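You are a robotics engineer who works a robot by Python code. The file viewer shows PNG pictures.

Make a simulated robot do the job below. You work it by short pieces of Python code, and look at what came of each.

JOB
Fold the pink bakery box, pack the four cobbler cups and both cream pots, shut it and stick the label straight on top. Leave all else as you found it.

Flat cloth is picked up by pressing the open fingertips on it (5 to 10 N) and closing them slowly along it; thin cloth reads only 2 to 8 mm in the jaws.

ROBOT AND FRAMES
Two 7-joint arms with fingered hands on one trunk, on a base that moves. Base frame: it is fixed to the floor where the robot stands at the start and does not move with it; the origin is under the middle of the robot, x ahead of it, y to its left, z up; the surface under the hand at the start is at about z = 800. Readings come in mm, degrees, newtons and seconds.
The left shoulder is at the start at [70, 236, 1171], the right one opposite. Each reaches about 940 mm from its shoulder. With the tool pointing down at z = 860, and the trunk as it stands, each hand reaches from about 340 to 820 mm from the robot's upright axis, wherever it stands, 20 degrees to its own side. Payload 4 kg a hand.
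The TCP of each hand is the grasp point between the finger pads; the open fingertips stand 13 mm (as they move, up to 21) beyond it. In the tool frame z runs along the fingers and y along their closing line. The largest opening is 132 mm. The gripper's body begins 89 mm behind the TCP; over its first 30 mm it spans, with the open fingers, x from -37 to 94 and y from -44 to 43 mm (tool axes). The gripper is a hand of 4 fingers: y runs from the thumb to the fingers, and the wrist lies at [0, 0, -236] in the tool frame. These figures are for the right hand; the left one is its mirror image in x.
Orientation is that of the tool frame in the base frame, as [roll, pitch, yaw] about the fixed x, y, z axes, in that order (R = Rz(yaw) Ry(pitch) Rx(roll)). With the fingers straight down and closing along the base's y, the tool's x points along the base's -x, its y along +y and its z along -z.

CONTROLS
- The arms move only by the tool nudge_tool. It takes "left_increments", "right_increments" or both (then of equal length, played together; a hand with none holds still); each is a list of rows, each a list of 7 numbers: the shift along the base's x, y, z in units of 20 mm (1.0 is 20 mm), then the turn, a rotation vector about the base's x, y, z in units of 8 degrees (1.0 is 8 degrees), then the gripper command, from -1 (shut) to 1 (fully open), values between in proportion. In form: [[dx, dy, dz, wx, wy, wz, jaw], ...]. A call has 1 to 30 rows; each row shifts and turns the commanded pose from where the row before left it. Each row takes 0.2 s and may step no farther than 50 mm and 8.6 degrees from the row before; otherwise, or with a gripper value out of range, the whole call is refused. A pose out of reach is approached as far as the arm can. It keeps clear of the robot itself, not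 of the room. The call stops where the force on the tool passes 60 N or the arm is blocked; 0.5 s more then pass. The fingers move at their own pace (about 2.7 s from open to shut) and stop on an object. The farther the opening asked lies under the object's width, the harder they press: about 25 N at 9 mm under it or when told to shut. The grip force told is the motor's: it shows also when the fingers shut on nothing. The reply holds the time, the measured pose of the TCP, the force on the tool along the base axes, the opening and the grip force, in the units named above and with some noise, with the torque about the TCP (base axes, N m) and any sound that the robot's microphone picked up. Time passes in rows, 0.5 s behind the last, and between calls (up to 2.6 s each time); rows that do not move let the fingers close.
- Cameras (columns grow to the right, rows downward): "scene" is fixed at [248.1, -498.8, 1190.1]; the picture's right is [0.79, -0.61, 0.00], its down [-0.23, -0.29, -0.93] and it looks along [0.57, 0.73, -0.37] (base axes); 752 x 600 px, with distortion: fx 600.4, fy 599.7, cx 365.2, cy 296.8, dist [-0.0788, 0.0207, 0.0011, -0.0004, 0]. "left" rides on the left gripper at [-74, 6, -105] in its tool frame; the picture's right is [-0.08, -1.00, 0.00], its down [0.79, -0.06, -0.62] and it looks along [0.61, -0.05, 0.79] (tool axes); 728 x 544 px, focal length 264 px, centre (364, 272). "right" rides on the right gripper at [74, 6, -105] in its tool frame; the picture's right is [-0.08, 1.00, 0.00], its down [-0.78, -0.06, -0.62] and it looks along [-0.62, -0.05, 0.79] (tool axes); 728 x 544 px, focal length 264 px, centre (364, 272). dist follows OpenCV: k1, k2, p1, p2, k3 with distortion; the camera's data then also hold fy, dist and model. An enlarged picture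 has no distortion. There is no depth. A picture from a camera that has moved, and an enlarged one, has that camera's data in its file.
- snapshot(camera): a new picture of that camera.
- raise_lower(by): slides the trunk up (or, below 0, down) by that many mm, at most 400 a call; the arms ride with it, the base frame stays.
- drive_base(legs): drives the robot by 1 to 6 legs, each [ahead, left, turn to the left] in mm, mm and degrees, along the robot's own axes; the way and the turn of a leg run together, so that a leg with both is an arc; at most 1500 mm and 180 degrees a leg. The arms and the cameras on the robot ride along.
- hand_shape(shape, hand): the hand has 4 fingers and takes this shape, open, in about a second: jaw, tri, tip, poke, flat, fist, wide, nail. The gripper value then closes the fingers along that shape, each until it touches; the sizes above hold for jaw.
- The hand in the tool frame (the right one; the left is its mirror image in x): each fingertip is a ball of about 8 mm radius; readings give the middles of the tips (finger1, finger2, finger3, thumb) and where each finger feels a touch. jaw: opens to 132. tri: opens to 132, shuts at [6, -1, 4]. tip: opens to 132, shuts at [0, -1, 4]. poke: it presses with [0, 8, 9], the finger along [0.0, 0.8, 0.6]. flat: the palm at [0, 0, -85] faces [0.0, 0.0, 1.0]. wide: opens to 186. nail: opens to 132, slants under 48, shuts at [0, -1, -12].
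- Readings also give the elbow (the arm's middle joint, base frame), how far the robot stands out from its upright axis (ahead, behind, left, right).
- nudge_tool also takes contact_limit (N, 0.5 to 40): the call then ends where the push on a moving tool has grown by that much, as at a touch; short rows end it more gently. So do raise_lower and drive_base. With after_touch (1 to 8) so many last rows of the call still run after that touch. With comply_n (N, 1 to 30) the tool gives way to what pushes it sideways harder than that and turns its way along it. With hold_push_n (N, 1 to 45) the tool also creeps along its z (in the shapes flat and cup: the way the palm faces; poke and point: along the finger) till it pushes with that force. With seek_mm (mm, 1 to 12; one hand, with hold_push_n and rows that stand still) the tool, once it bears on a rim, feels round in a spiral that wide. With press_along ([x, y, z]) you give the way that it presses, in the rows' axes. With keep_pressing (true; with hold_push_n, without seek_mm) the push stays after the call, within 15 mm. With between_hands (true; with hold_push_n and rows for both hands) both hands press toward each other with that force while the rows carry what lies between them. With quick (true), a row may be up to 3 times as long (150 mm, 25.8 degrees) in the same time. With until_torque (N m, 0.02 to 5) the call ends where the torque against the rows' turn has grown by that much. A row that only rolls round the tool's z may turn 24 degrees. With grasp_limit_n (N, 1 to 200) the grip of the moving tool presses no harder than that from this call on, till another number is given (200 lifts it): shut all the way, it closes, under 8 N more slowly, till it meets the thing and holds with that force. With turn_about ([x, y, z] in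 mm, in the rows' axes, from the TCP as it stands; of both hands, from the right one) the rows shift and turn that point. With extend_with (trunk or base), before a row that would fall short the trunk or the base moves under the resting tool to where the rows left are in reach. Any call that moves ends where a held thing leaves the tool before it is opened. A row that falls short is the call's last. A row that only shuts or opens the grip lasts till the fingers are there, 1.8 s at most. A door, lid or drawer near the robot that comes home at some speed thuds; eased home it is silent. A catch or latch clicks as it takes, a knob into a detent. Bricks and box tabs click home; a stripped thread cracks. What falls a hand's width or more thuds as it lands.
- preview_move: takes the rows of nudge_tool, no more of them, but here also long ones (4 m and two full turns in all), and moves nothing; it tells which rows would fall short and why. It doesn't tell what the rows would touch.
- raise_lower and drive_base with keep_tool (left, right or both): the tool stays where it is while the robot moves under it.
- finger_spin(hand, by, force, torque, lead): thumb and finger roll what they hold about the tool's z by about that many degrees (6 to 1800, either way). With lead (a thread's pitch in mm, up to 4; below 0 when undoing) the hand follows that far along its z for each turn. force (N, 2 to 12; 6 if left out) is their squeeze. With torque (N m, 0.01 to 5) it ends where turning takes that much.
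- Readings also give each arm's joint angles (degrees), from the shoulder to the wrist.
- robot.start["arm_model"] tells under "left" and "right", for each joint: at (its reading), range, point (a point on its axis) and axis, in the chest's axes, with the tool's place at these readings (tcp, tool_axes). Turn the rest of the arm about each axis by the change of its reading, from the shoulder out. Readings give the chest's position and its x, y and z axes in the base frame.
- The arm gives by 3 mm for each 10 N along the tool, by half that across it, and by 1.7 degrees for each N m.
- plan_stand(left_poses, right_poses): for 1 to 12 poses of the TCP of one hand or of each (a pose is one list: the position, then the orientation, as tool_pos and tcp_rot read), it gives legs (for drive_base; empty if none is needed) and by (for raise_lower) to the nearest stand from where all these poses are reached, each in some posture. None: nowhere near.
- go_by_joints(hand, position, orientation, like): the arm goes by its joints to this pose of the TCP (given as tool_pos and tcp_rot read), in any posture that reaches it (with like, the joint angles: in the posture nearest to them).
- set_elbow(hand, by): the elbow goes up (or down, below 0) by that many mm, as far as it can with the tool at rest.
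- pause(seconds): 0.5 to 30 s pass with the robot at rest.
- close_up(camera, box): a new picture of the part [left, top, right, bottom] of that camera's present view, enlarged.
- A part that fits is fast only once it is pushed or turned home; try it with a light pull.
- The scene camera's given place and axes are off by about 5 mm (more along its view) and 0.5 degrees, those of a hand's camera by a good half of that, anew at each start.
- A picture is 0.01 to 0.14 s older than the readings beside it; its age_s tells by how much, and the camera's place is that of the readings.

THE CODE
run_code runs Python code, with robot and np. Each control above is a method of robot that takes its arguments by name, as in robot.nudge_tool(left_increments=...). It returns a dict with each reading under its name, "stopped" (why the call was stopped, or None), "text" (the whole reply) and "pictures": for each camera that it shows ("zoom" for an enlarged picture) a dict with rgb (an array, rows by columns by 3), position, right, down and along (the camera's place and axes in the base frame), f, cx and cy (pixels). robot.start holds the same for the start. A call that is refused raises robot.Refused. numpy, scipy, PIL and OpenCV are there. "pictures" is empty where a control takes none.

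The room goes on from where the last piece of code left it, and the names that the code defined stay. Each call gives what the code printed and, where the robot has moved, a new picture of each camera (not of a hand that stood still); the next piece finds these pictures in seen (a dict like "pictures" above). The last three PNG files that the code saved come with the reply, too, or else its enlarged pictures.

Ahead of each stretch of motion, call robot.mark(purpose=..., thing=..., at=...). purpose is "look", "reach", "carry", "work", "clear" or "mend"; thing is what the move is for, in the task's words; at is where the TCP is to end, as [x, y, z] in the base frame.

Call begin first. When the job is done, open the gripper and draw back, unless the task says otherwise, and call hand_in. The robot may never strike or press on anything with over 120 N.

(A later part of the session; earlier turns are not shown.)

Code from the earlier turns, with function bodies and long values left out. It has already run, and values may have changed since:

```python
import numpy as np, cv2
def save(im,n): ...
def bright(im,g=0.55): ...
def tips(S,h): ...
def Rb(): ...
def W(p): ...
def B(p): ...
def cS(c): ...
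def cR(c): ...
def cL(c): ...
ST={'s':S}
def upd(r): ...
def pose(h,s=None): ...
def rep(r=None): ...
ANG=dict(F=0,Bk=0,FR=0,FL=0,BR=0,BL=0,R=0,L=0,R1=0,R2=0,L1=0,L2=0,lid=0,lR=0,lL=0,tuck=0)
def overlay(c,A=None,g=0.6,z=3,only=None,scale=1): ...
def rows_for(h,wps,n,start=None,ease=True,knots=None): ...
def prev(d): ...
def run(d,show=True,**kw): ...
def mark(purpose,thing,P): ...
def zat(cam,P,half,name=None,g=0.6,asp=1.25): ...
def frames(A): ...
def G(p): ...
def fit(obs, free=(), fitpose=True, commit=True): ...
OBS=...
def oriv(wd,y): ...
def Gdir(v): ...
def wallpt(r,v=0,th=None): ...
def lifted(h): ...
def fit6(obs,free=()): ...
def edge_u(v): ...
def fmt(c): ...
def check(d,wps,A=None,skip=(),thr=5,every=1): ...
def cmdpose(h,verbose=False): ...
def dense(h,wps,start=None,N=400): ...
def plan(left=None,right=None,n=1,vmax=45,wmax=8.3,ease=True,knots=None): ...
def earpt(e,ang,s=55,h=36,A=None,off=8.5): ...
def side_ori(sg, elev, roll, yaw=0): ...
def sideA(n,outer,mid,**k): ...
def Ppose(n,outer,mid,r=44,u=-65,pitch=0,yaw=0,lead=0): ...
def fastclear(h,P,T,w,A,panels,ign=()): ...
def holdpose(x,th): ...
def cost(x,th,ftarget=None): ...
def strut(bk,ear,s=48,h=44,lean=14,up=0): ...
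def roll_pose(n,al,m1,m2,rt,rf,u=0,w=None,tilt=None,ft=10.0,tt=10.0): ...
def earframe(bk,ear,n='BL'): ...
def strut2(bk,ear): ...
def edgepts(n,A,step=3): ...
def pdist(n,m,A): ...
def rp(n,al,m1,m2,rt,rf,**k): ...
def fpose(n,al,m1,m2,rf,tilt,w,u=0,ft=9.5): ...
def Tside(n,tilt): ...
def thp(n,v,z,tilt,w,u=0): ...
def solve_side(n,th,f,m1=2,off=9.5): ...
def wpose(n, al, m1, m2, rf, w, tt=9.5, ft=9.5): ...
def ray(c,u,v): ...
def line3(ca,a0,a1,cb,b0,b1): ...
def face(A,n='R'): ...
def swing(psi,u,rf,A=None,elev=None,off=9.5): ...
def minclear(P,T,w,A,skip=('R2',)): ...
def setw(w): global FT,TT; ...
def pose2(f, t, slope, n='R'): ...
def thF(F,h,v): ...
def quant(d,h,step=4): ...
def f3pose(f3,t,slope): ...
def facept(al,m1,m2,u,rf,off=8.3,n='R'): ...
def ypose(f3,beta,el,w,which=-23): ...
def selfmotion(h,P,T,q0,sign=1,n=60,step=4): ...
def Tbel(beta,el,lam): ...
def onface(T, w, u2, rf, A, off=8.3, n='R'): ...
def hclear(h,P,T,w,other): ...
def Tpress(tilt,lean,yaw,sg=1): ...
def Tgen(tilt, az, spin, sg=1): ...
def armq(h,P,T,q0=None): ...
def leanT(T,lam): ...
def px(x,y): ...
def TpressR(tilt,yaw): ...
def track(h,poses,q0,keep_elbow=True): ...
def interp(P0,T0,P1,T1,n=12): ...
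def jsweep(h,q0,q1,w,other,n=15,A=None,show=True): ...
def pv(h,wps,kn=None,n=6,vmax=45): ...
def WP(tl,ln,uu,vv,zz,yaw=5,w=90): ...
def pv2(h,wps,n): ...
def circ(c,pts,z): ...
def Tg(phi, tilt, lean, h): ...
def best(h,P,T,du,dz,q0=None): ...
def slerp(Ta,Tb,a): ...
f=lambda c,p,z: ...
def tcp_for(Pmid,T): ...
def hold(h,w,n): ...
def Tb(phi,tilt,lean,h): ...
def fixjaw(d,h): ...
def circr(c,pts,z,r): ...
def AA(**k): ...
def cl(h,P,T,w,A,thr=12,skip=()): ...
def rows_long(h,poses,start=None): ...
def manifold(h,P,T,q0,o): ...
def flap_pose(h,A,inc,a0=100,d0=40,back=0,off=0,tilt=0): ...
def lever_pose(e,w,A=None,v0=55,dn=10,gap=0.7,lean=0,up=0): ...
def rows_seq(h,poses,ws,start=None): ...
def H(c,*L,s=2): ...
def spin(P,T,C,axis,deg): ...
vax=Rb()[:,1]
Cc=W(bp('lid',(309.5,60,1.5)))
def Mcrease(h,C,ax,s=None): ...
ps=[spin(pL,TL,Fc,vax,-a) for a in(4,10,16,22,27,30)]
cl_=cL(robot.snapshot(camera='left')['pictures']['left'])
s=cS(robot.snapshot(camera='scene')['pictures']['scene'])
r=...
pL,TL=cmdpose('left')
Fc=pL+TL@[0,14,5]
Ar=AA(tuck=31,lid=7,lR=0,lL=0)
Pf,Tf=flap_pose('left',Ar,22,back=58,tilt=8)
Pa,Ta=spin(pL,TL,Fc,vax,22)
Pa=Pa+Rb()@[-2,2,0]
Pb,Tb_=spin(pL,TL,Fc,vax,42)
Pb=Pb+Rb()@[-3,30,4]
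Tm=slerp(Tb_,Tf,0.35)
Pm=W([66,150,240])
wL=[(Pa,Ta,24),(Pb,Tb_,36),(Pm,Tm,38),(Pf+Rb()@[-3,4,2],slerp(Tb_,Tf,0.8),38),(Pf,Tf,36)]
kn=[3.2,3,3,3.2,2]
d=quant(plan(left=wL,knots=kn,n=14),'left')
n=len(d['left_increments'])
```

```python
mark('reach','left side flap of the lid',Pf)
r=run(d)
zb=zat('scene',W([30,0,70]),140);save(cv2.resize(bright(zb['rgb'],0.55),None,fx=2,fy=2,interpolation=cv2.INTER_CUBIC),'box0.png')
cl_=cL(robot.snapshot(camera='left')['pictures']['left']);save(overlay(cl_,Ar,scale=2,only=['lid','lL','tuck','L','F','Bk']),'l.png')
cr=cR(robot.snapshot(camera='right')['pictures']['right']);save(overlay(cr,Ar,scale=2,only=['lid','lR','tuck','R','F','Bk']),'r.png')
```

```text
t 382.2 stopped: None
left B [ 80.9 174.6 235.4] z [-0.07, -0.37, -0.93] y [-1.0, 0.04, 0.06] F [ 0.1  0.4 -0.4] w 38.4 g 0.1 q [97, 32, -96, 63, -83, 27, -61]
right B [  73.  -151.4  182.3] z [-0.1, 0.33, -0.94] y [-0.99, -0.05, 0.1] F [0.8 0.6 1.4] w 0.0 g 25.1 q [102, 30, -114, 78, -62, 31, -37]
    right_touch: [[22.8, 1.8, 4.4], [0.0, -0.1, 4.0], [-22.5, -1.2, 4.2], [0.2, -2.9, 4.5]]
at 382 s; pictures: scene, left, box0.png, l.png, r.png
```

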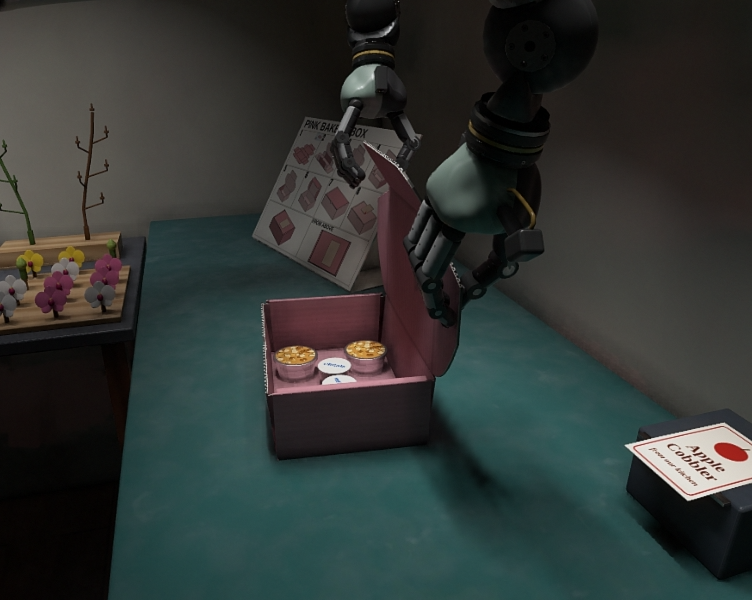

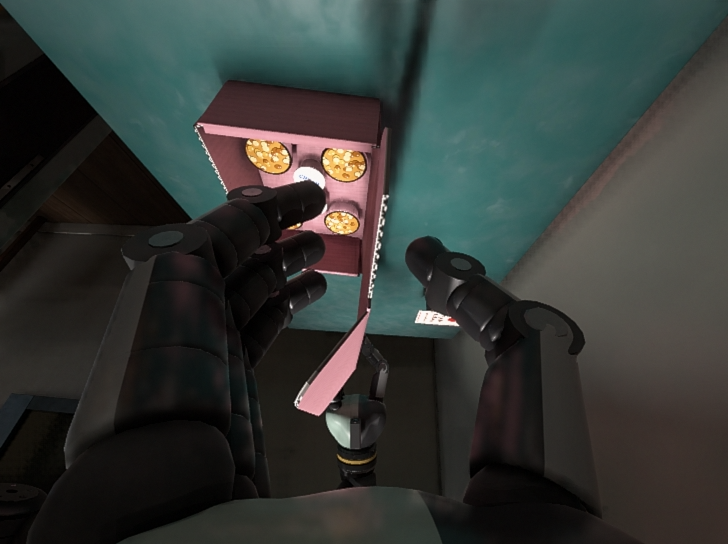

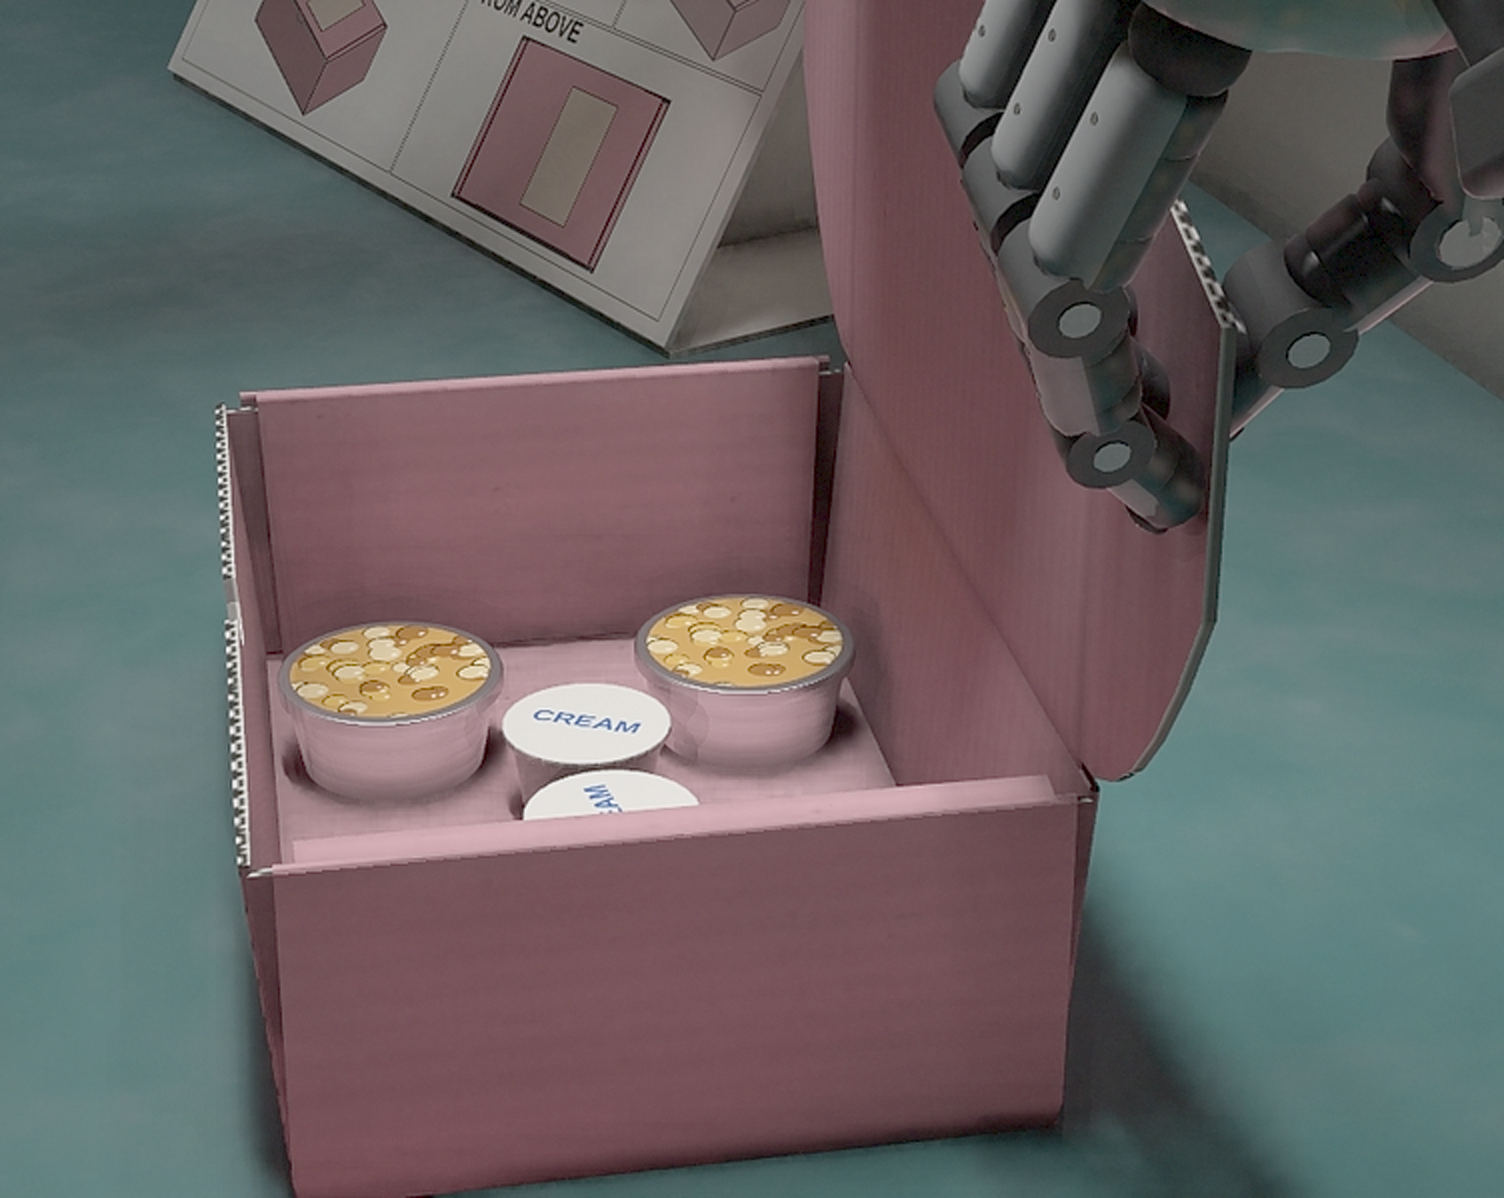

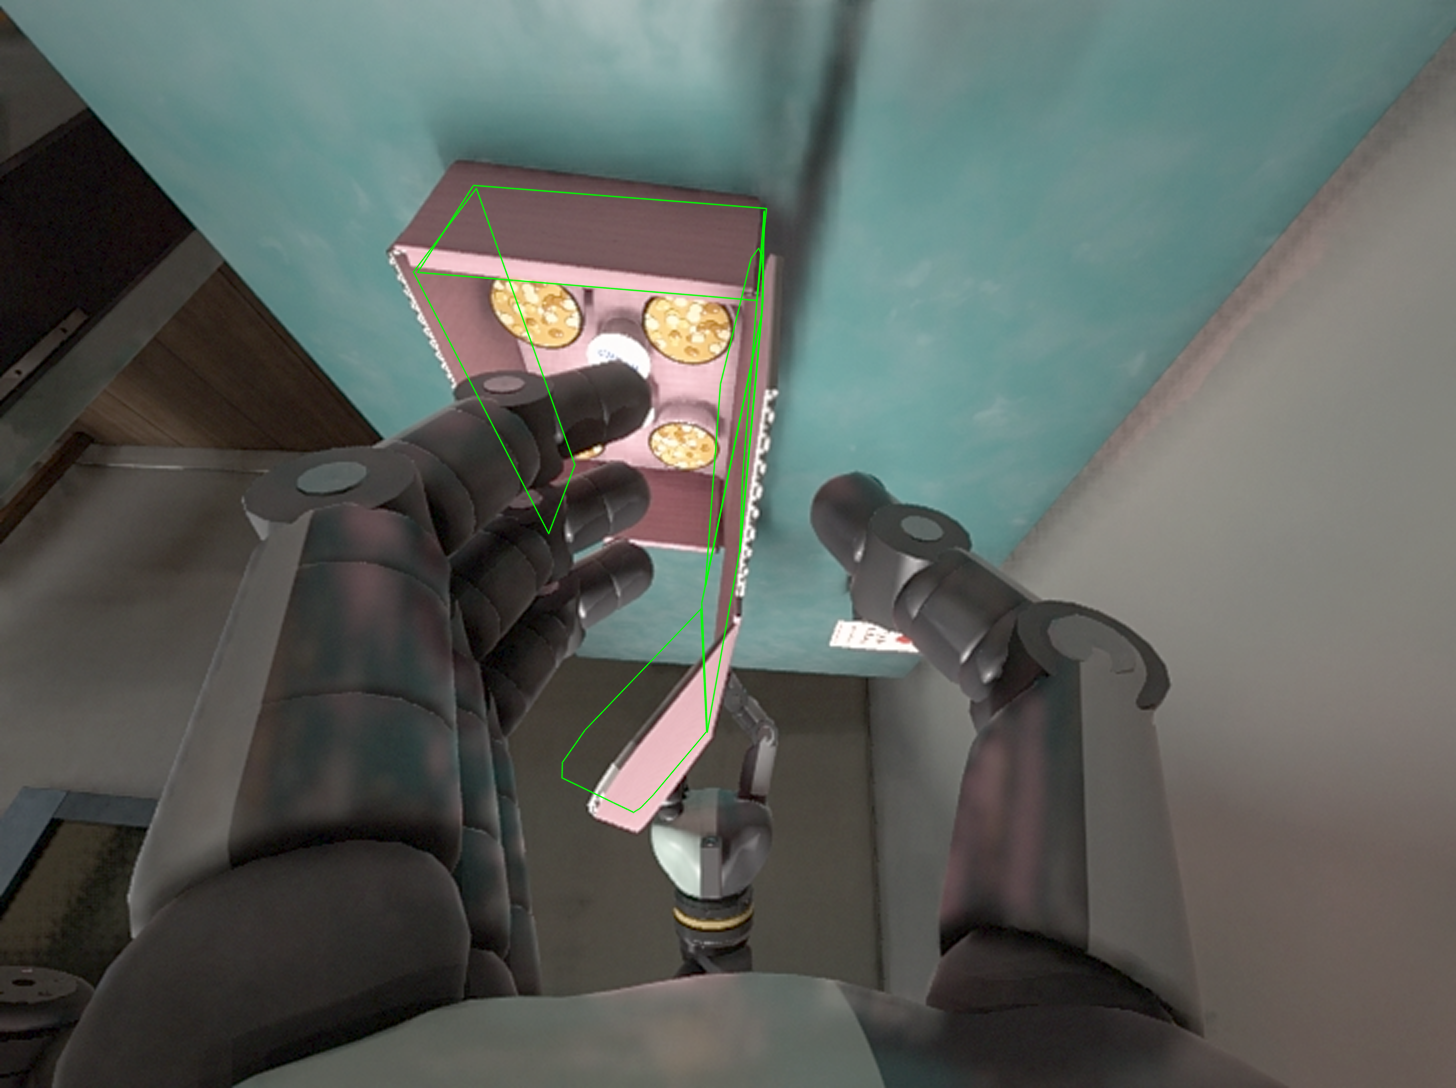

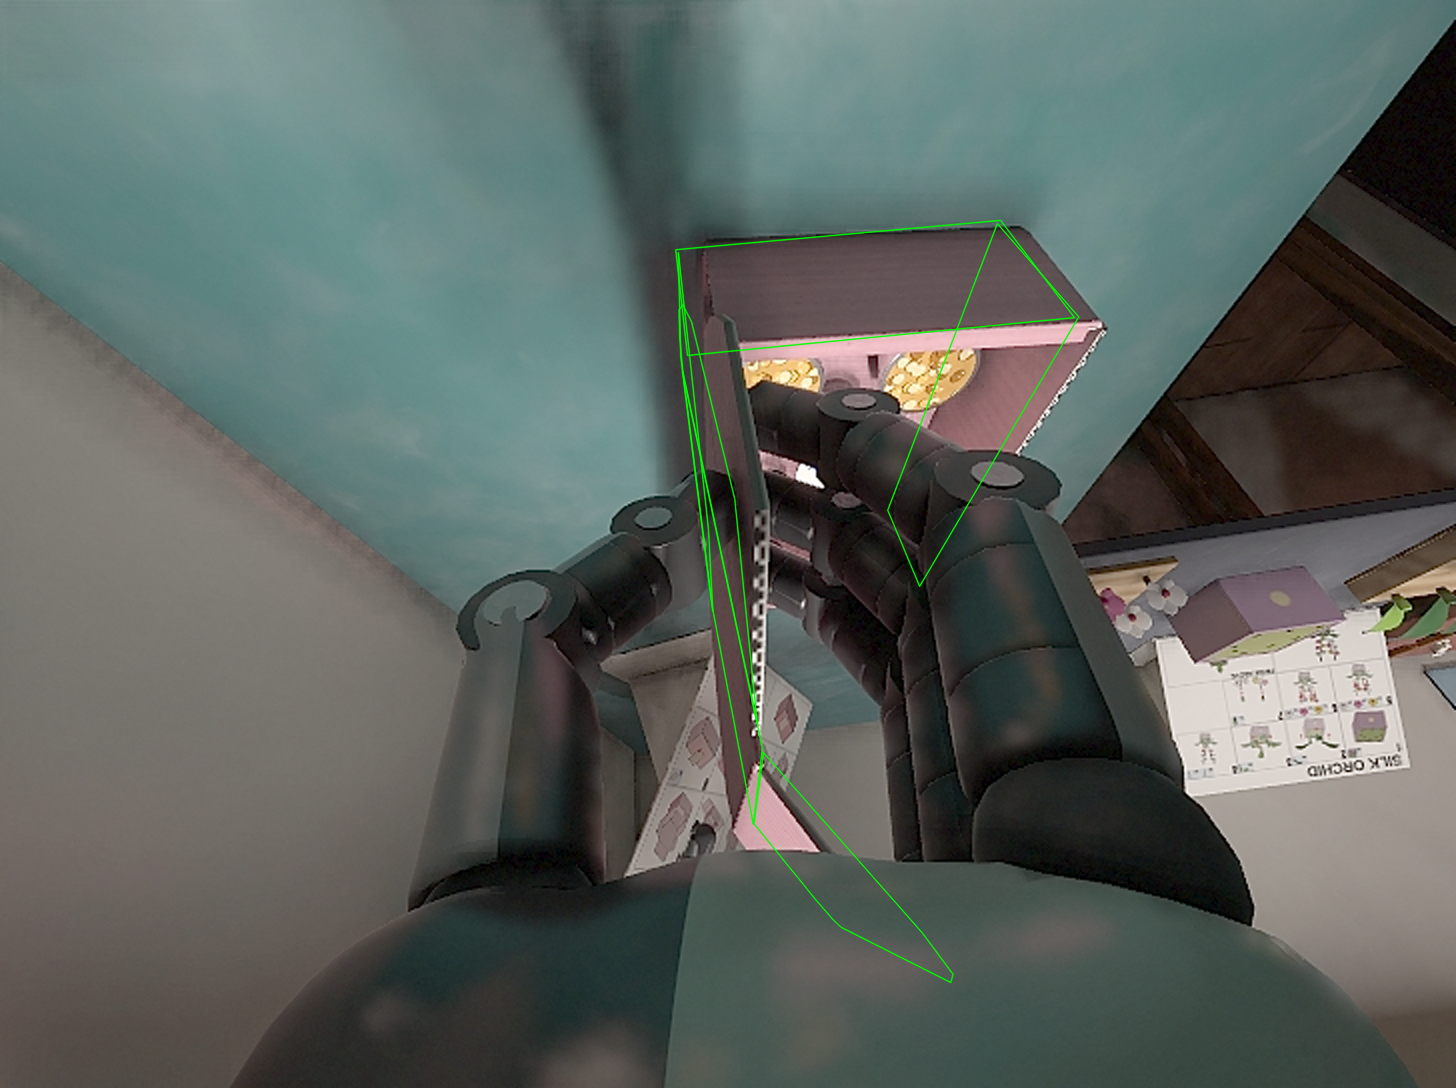

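```python
obs=H(zb,('R',(-80,-201,0),275,868),('R',(80,-201,0),1078,798),('R',(80,-124,0),1060,1125),('F',(-156.6,120,1.5),222,405),('F',(-156.6,-120,1.5),244,868),('L',(-80,201,3),241,396),('L',(80,201,3),828,358),
  ('lR',(277.8,-180,1.5),1231,326),('lR',(222.7,-180,1.5),1210,622),('Bk',(156,-120,0),1098,792),('Bk',(157,113.5,3),848,366))*2
obs+=H(cr,('R',(-80,-124,0),1020,226),('R',(80,-124,0),708,240),('F',(-156.6,-120,1.5),1103,327),('lR',(277.8,-180,1.5),762,510),('lR',(222.7,-180,1.5),729,320),('lR',(303,-112.5,1.5),756,737))
obs+=H(cl_,('L',(-80,124,0),456,161),('L',(80,124,0),757,198),('F',(-156.6,120,1.5),392,251),('lL',(277.8,180,1.5),772,390),('lL',(222.7,180,1.5),776,256),('lL',(303,112.5,1.5),739,595),('tuck',(380,92,1.5),592,808),('tuck',(380,-92,1.5),637,832))
ANG.update(lid=5,tuck=30)
fit(obs,free=('Bk','lid','tuck','lR','lL','F'))
save(overlay(zb,scale=2),'box.png');save(overlay(cl_,scale=2,only=['lid','lL','tuck','L','F','Bk']),'l.png');rep()
tp=tips(ST['s'],'right');M=frames(ANG)['lR'];print('right tips in flap frame',((B(tp)-M[:3,3])@M[:3,:3]).round(1))
print('tool in flap frame',((Rb()@M[:3,:3]).T@pose('right')[1]).round(2).tolist())
```

```text
centre(table frame) [  6.8 -16.1] yaw -27.4 {'Bk': 86.8, 'lid': 3.5, 'tuck': 30.0, 'lR': -1.3, 'lL': -0.3, 'F': 86.5} res [1.1 0.6 1.3 0.8 0.8 0.5 0.2 2.6 1.7 1.  1.9 1.1 0.6 1.3 0.8 0.8 0.5 0.2 2.6 1.7 1.  1.9 3.3 4.6 3.8 2.4 2.6 3.  3.4 4.6 3.1 1.5 1.1 2.7 2.6 5.4]
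t 382.2 stopped: None
left B [ 79.2 173.1 235.4] z [-0.05, -0.38, -0.93] y [-1.0, -0.0, 0.06] F [ 0.1  0.4 -0.4] w 38.4 g 0.1 q [97, 32, -96, 63, -83, 27, -61]
right B [  86.5 -152.9  182.3] z [-0.12, 0.33, -0.94] y [-0.99, -0.09, 0.1] F [0.8 0.6 1.4] w 0.0 g 25.1 q [102, 30, -114, 78, -62, 31, -37]
    right_touch: [[22.8, 1.8, 4.4], [0.0, -0.1, 4.0], [-22.5, -1.2, 4.2], [0.2, -2.9, 4.5]]
right tips in flap frame [[ 249.1 -173.4    8. ]
 [ 258.3 -151.9    7.3]
 [ 264.8 -130.6    6.5]
 [ 257.1 -150.8   -8.5]]
tool in flap frame [[-0.34, 0.1, -0.94], [-0.94, -0.07, 0.33], [-0.03, 0.99, 0.12]]
at 382 s; pictures: box.png, l.png
```

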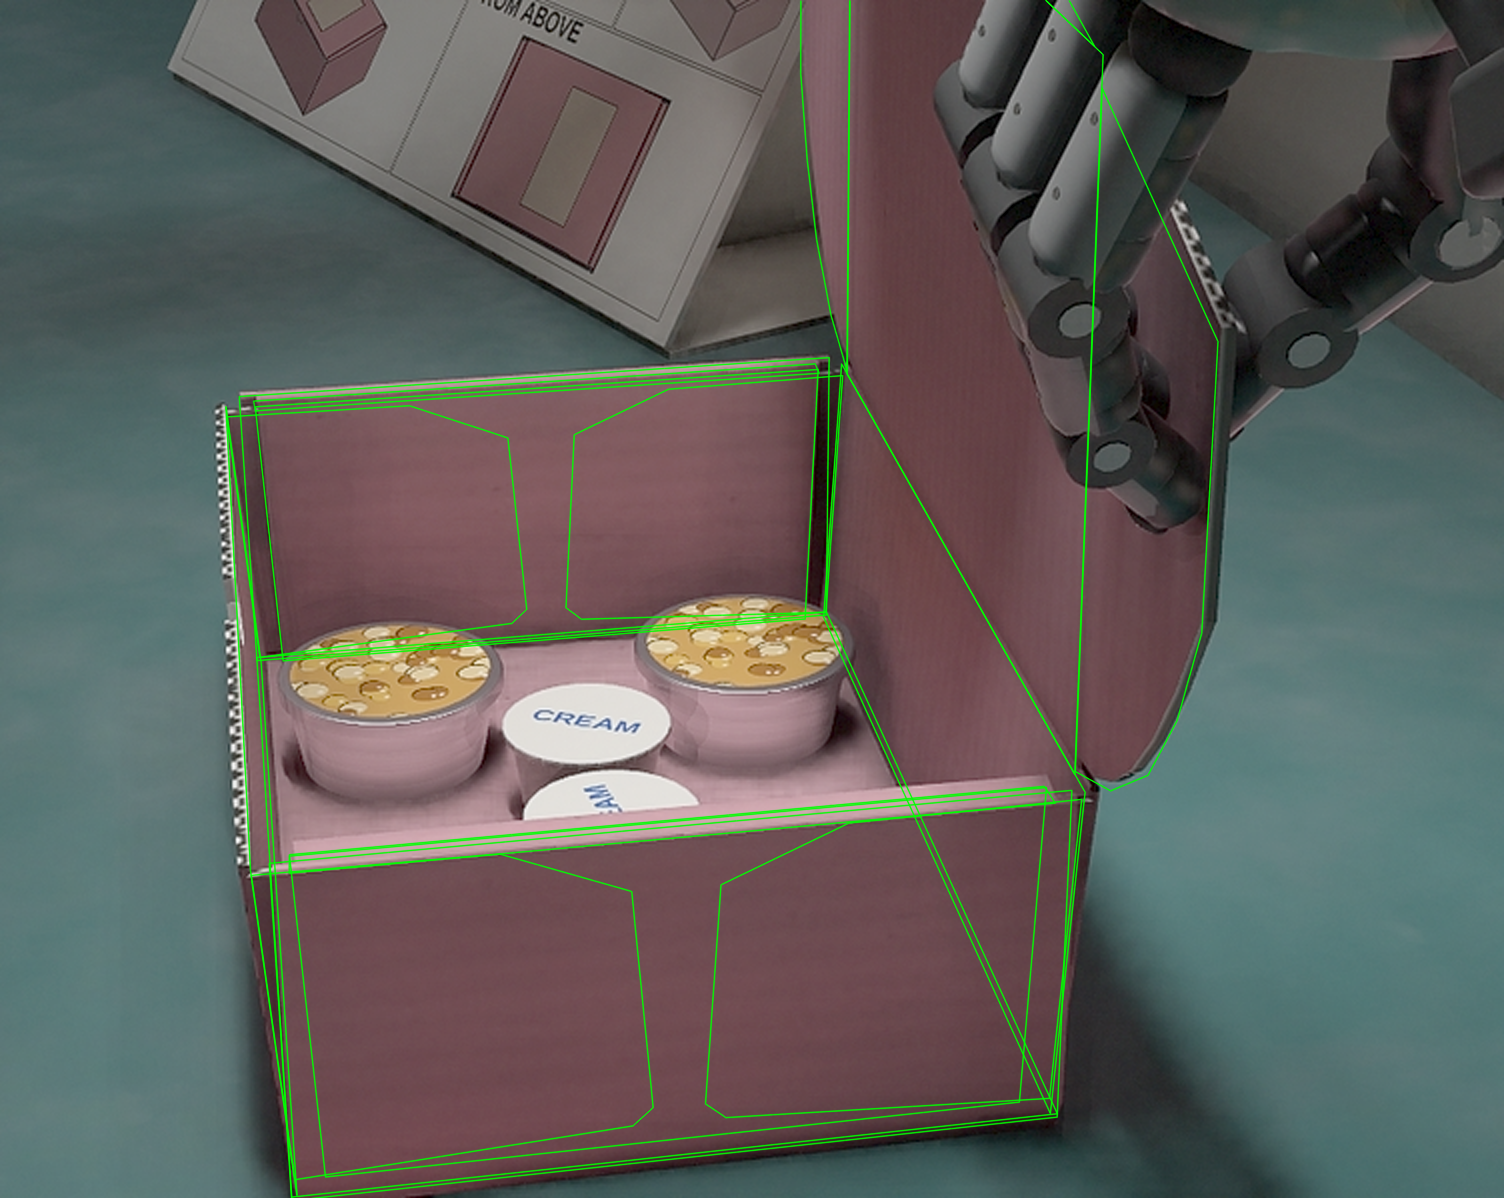

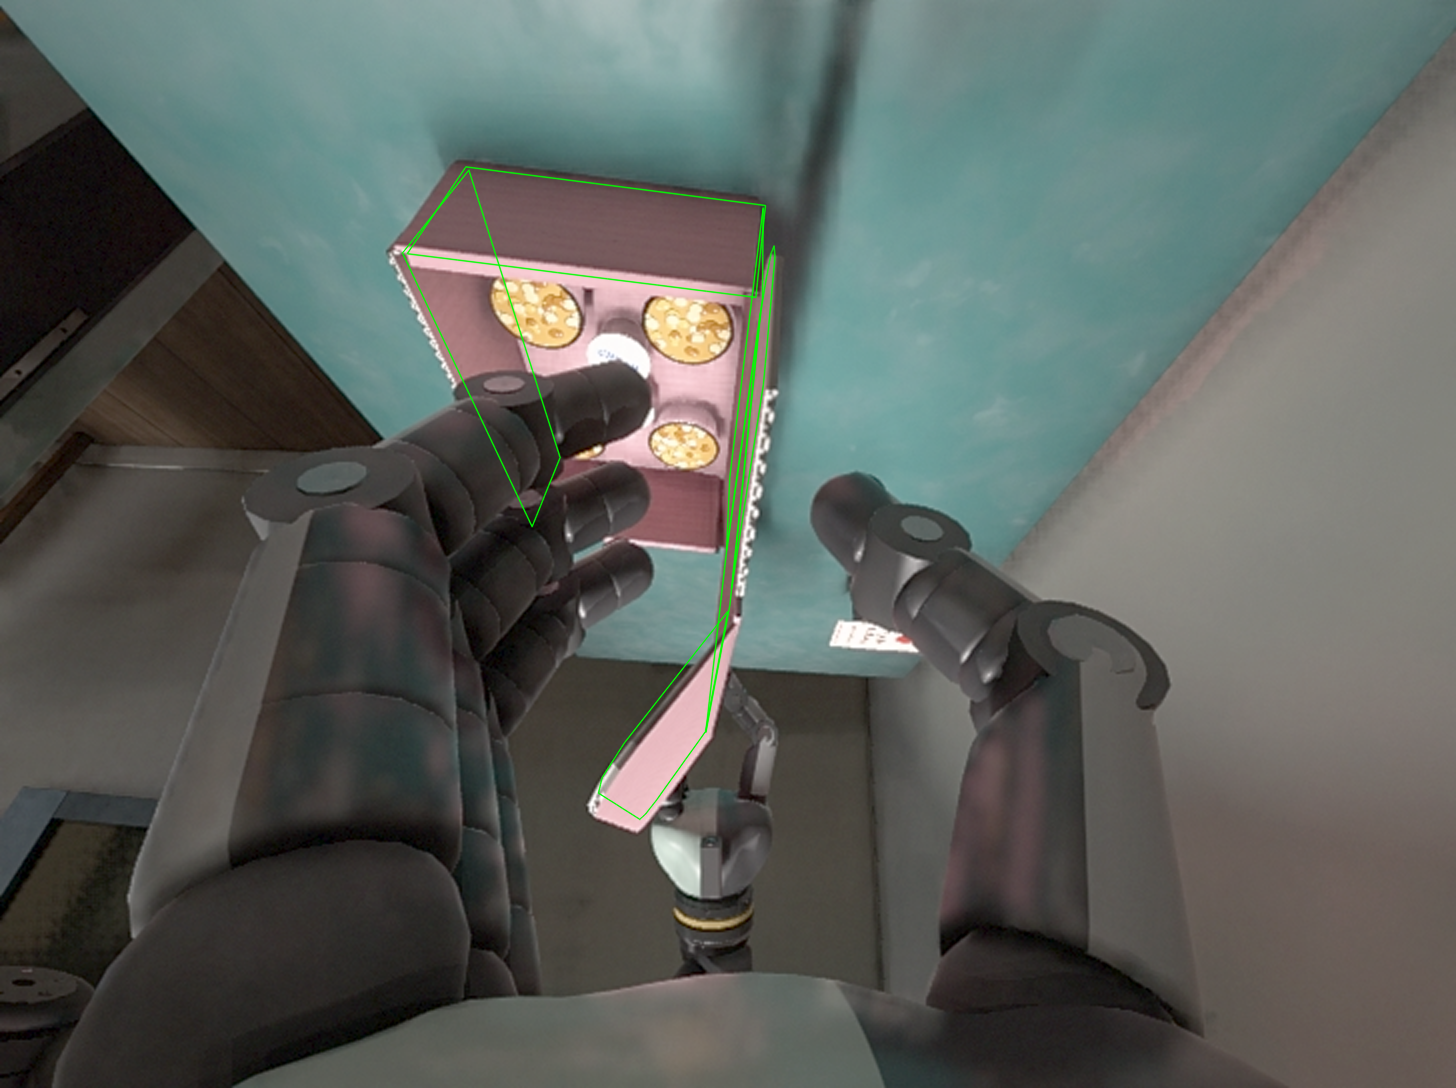

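```python
ANG.update(Bk=85.6,lid=4.3,lR=0,lL=0,tuck=30)
def upd_obs():
    for k,p in dict(cup1=(-42,56),cup2=(48,56),cup3=(-41,-56),cup4=(47,-54),pot1=(3,-23),pot2=(3,23)).items(): OBS[k]=(W([*p,3]),28.7 if 'cup' in k else 21.5,24.3)
upd_obs()
Pf,Tf=flap_pose('left',ANG,20,tilt=5);pL,TL=cmdpose('left')
wL=[(pL+(Pf-pL)*0.55+Rb()@[2.5,0,0],Tf,28),(Pf,Tf,16)];kn=[3,3]
d=quant(plan(left=wL,knots=kn,n=6),'left');prev(d)
check(d,{'left':wL,'knots':kn},thr=6)
def fp(h,th,ld,tl,lead=0,inc=20,A=None):
    A=dict(A or ANG);A.update(lR=th,lL=th,lid=ld);P,T=flap_pose(h,A,inc,tilt=tl)
    if lead:
        ax=Rb()@frames(A)['lid'][:3,0]*(-1 if h=='right' else 1);P,T=spin(P,T,P+T@[0,-1,4.5],ax,lead)
    return P,T
seq=[(0,4.3,6),(25,4.3,8),(50,4.3,12),(75,4.3,16),(93,4.3,18),(93,14,21),(93,24,23),(93,32,23),(93,40,23),(93,48,23),(93,55,23)]
dd={h+'_increments':rows_long(h,[fp(h,*s_,lead=6) for s_ in seq]) for h in('left','right')}
print(robot.preview_move(**dd)['text'][:400])
print([(Rb().T@fp('right',0,4.3,6,lead=l)[1][:,1]).round(2).tolist() for l in(0,20)],(Rb().T@fp('right',20,4.3,6)[1][:,1]).round(2))
```

```text
6 rows: every row is in reach
left fingertips at the last pose, as now bent (base frame): [[749.0, 164.0, 973.0], [739.0, 145.0, 980.0], [729.0, 126.0, 988.0], [786.0, 119.0, 978.0]]
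every row is in reach
left fingertips at the last pose, as now bent (base frame): [[625.0, 124.0, 896.0], [634.0, 124.0, 918.0], [642.0, 123.0, 939.0], [669.0, 163.0, 905.0]]
right fingertips at the last pose, as now bent (base frame): [[547.0, -37.0, 892.0], [551.0, -44.0, 914.0], [556.0, -52.0, 935.0], [547.0, -59.0, 910.0]]
[[-0.99, -0.04, 0.1], [-0.95, 0.31, 0.1]] [-0.9  0.3  0.1]
at 382 s; pictures: scene
```

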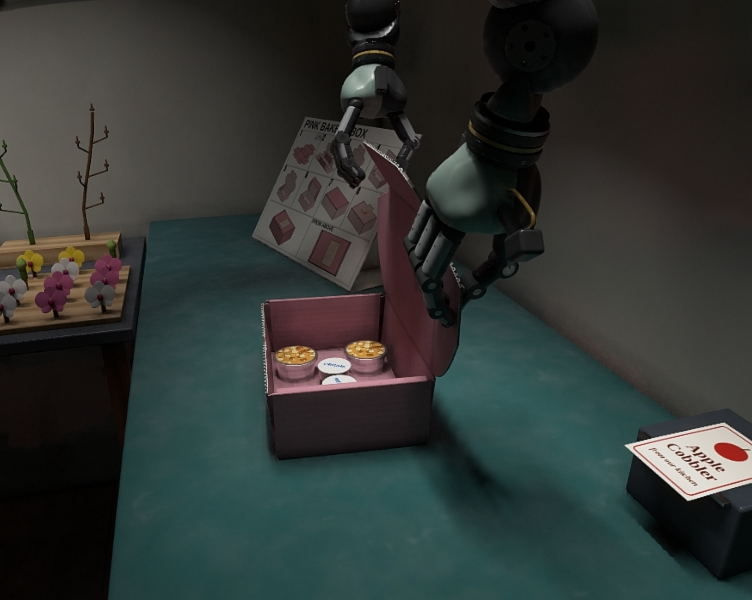

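```python
d['left_increments']+=hold('left',0,1)
mark('reach','left side flap of the lid',Pf)
r=run(d,grasp_limit_n=200)
for h,n in(('left','lL'),('right','lR')):
    tp=tips(r,h);M=frames(ANG)[n];print(h,((B(tp)-M[:3,3])@M[:3,:3]).round(1).tolist())
s=cS(robot.snapshot(camera='scene')['pictures']['scene']);save(overlay(s,scale=2)[100:1000,400:1200],'s.png')
```

```text
t 386.0 stopped: None
left B [ 84.5 152.1 183.4] z [-0.09, -0.33, -0.94] y [-1.0, 0.03, 0.09] F [-0.7 -1.3  0. ] w 1.6 g 24.6 q [98, 25, -111, 62, -72, 34, -57]
right B [  86.6 -153.2  182.3] z [-0.12, 0.33, -0.94] y [-0.99, -0.09, 0.1] F [0.6 0.4 1.1] w 0.0 g 25.0 q [102, 30, -114, 78, -62, 30, -37]
    left_touch: [[-23.1, 0.7, 3.6], [0.2, 0.3, 3.6], [22.2, 0.2, 3.7], [0.3, -2.6, 2.9]]
    right_touch: [[23.2, 2.7, 4.3], [-0.5, -0.8, 3.1], [-22.6, -0.6, 4.6], [-0.1, -3.4, 3.9]]
left [[249.5, 171.6, 10.2], [258.5, 151.0, 9.7], [265.2, 129.2, 9.3], [258.7, 151.4, -5.4]]
right [[249.2, -173.8, 8.8], [258.3, -152.3, 8.6], [264.8, -131.0, 8.4], [257.3, -150.9, -7.2]]
at 386 s; pictures: scene, left, s.png
```

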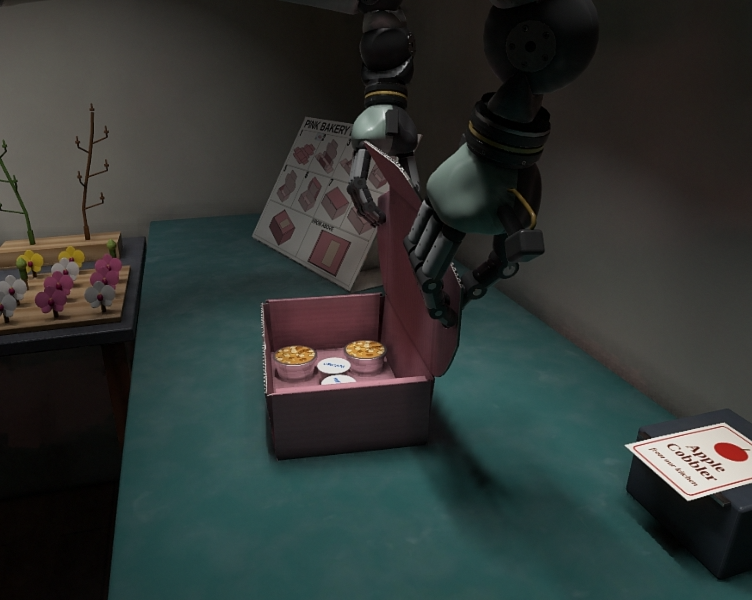

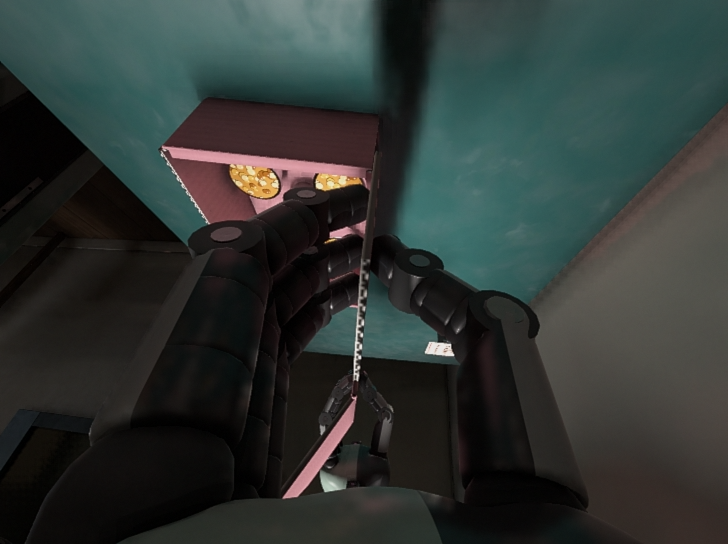

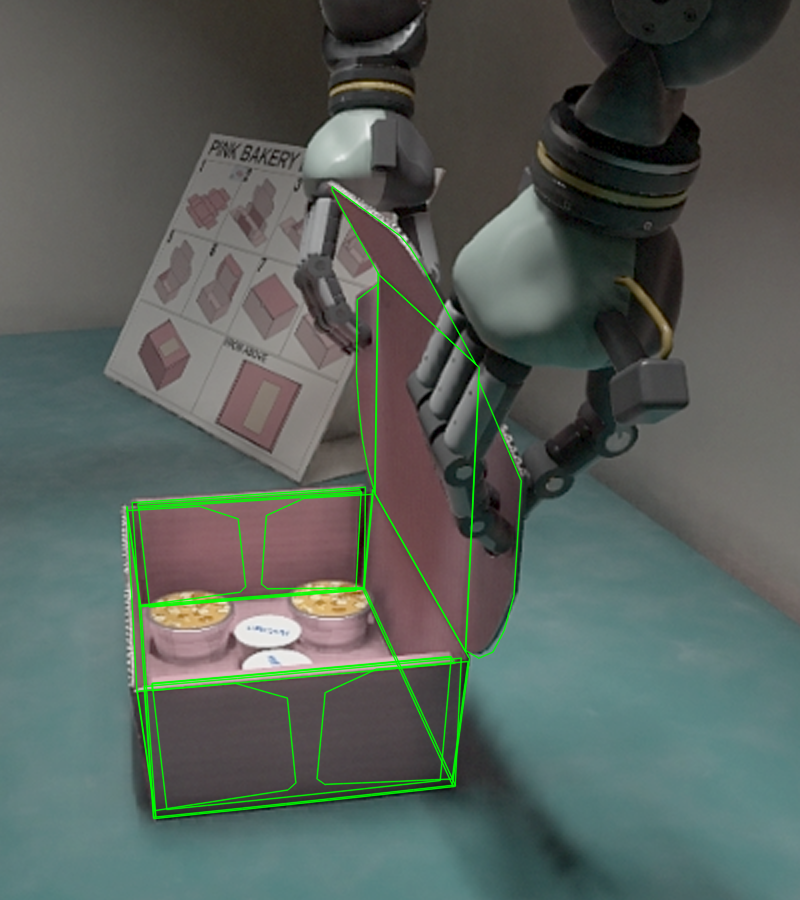

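```python
seq=[(0,4.3,6,2),(1,4.3,6.5,8),(7,4.3,7,9),(14,4.3,8,9),(21,4.3,9,9),(28,4.3,10,9),(35,4.3,11,9),(42,4.3,12,9),(49,4.3,13,9),(55,4.3,14,9)]
d={h+'_increments':rows_seq(h,[fp(h,*s_) for s_ in seq],[0]*len(seq)) for h in('left','right')}
print([round(np.linalg.norm(x[3:6])*8,1) for x in d['right_increments']],[round(np.linalg.norm(x[3:6])*8,1) for x in d['left_increments']]);prev(d)
mark('work','fold both side flaps of the lid',fp('right',*seq[-1])[0])
r=run(d);print(r['left_fingertips'],r['right_fingertips'],Rb().T@r['left_torque'],Rb().T@r['right_torque'])
A=AA(lR=55,lL=55)
s=cS(robot.snapshot(camera='scene')['pictures']['scene']);save(overlay(s,A,scale=2)[100:1000,400:1200],'s.png')
cl_=cL(robot.snapshot(camera='left')['pictures']['left']);save(overlay(cl_,A,scale=2,only=['lid','lL','lR','tuck','L','F','Bk']),'l.png')
cr=cR(robot.snapshot(camera='right')['pictures']['right']);save(overlay(cr,A,scale=2,only=['lid','lR','lL','tuck','R','F','Bk']),'r.png')
```

```text
[np.float64(5.3), np.float64(6.8), np.float64(6.8), np.float64(6.7), np.float64(6.7), np.float64(6.7), np.float64(6.7), np.float64(6.7), np.float64(6.7), np.float64(5.7)] [np.float64(2.0), np.float64(6.8), np.float64(6.8), np.float64(6.7), np.float64(6.7), np.float64(6.7), np.float64(6.7), np.float64(6.7), np.float64(6.7), np.float64(5.7)]
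10 rows: every row is in reach
left fingertips at the last pose, as now bent (base frame): [[707.0, 146.0, 972.0], [720.0, 129.0, 981.0], [733.0, 112.0, 988.0], [732.0, 137.0, 979.0]]
right fingertips at the last pose, as now bent (base frame): [[579.0, -97.0, 973.0], [601.0, -99.0, 981.0], [622.0, -100.0, 989.0], [601.0, -114.0, 979.0]]
t 389.1 stopped: None
left B [ 52.2 133.4 183. ] z [0.19, -0.36, -0.91] y [-0.51, -0.83, 0.22] F [-0.6 -1.9  2. ] w 2.0 g 25.0 q [88, 45, -90, 95, -65, 6, 17]
right B [  49.8 -134.9  184.4] z [0.19, 0.36, -0.91] y [-0.5, 0.84, 0.22] F [-0.2  1.3  2.5] w 0.0 g 25.4 q [95, 44, -100, 106, -59, -1, 38]
    left_touch: [[-22.1, -2.4, 2.9], [1.0, 1.2, 3.0], [24.3, 2.7, 4.3], [-2.1, -3.1, 3.1]]
    right_touch: [[22.4, -2.0, 3.4], [-1.0, 2.0, 4.1], [-23.9, 2.9, 5.0], [0.8, -3.7, 3.8]]
[[-23.3, 4.2, 3.9], [0.0, 5.8, 3.9], [22.6, 7.9, 6.1], [-0.3, -9.2, 2.2]] [[23.5, 4.2, 3.7], [-0.3, 6.1, 5.3], [-22.8, 8.1, 5.6], [-0.6, -9.1, 2.8]] [ 0.1 -0.  -0.2] [-0.1 -0.   0.2]
at 389 s; pictures: scene, right, left, s.png, l.png, r.png
```

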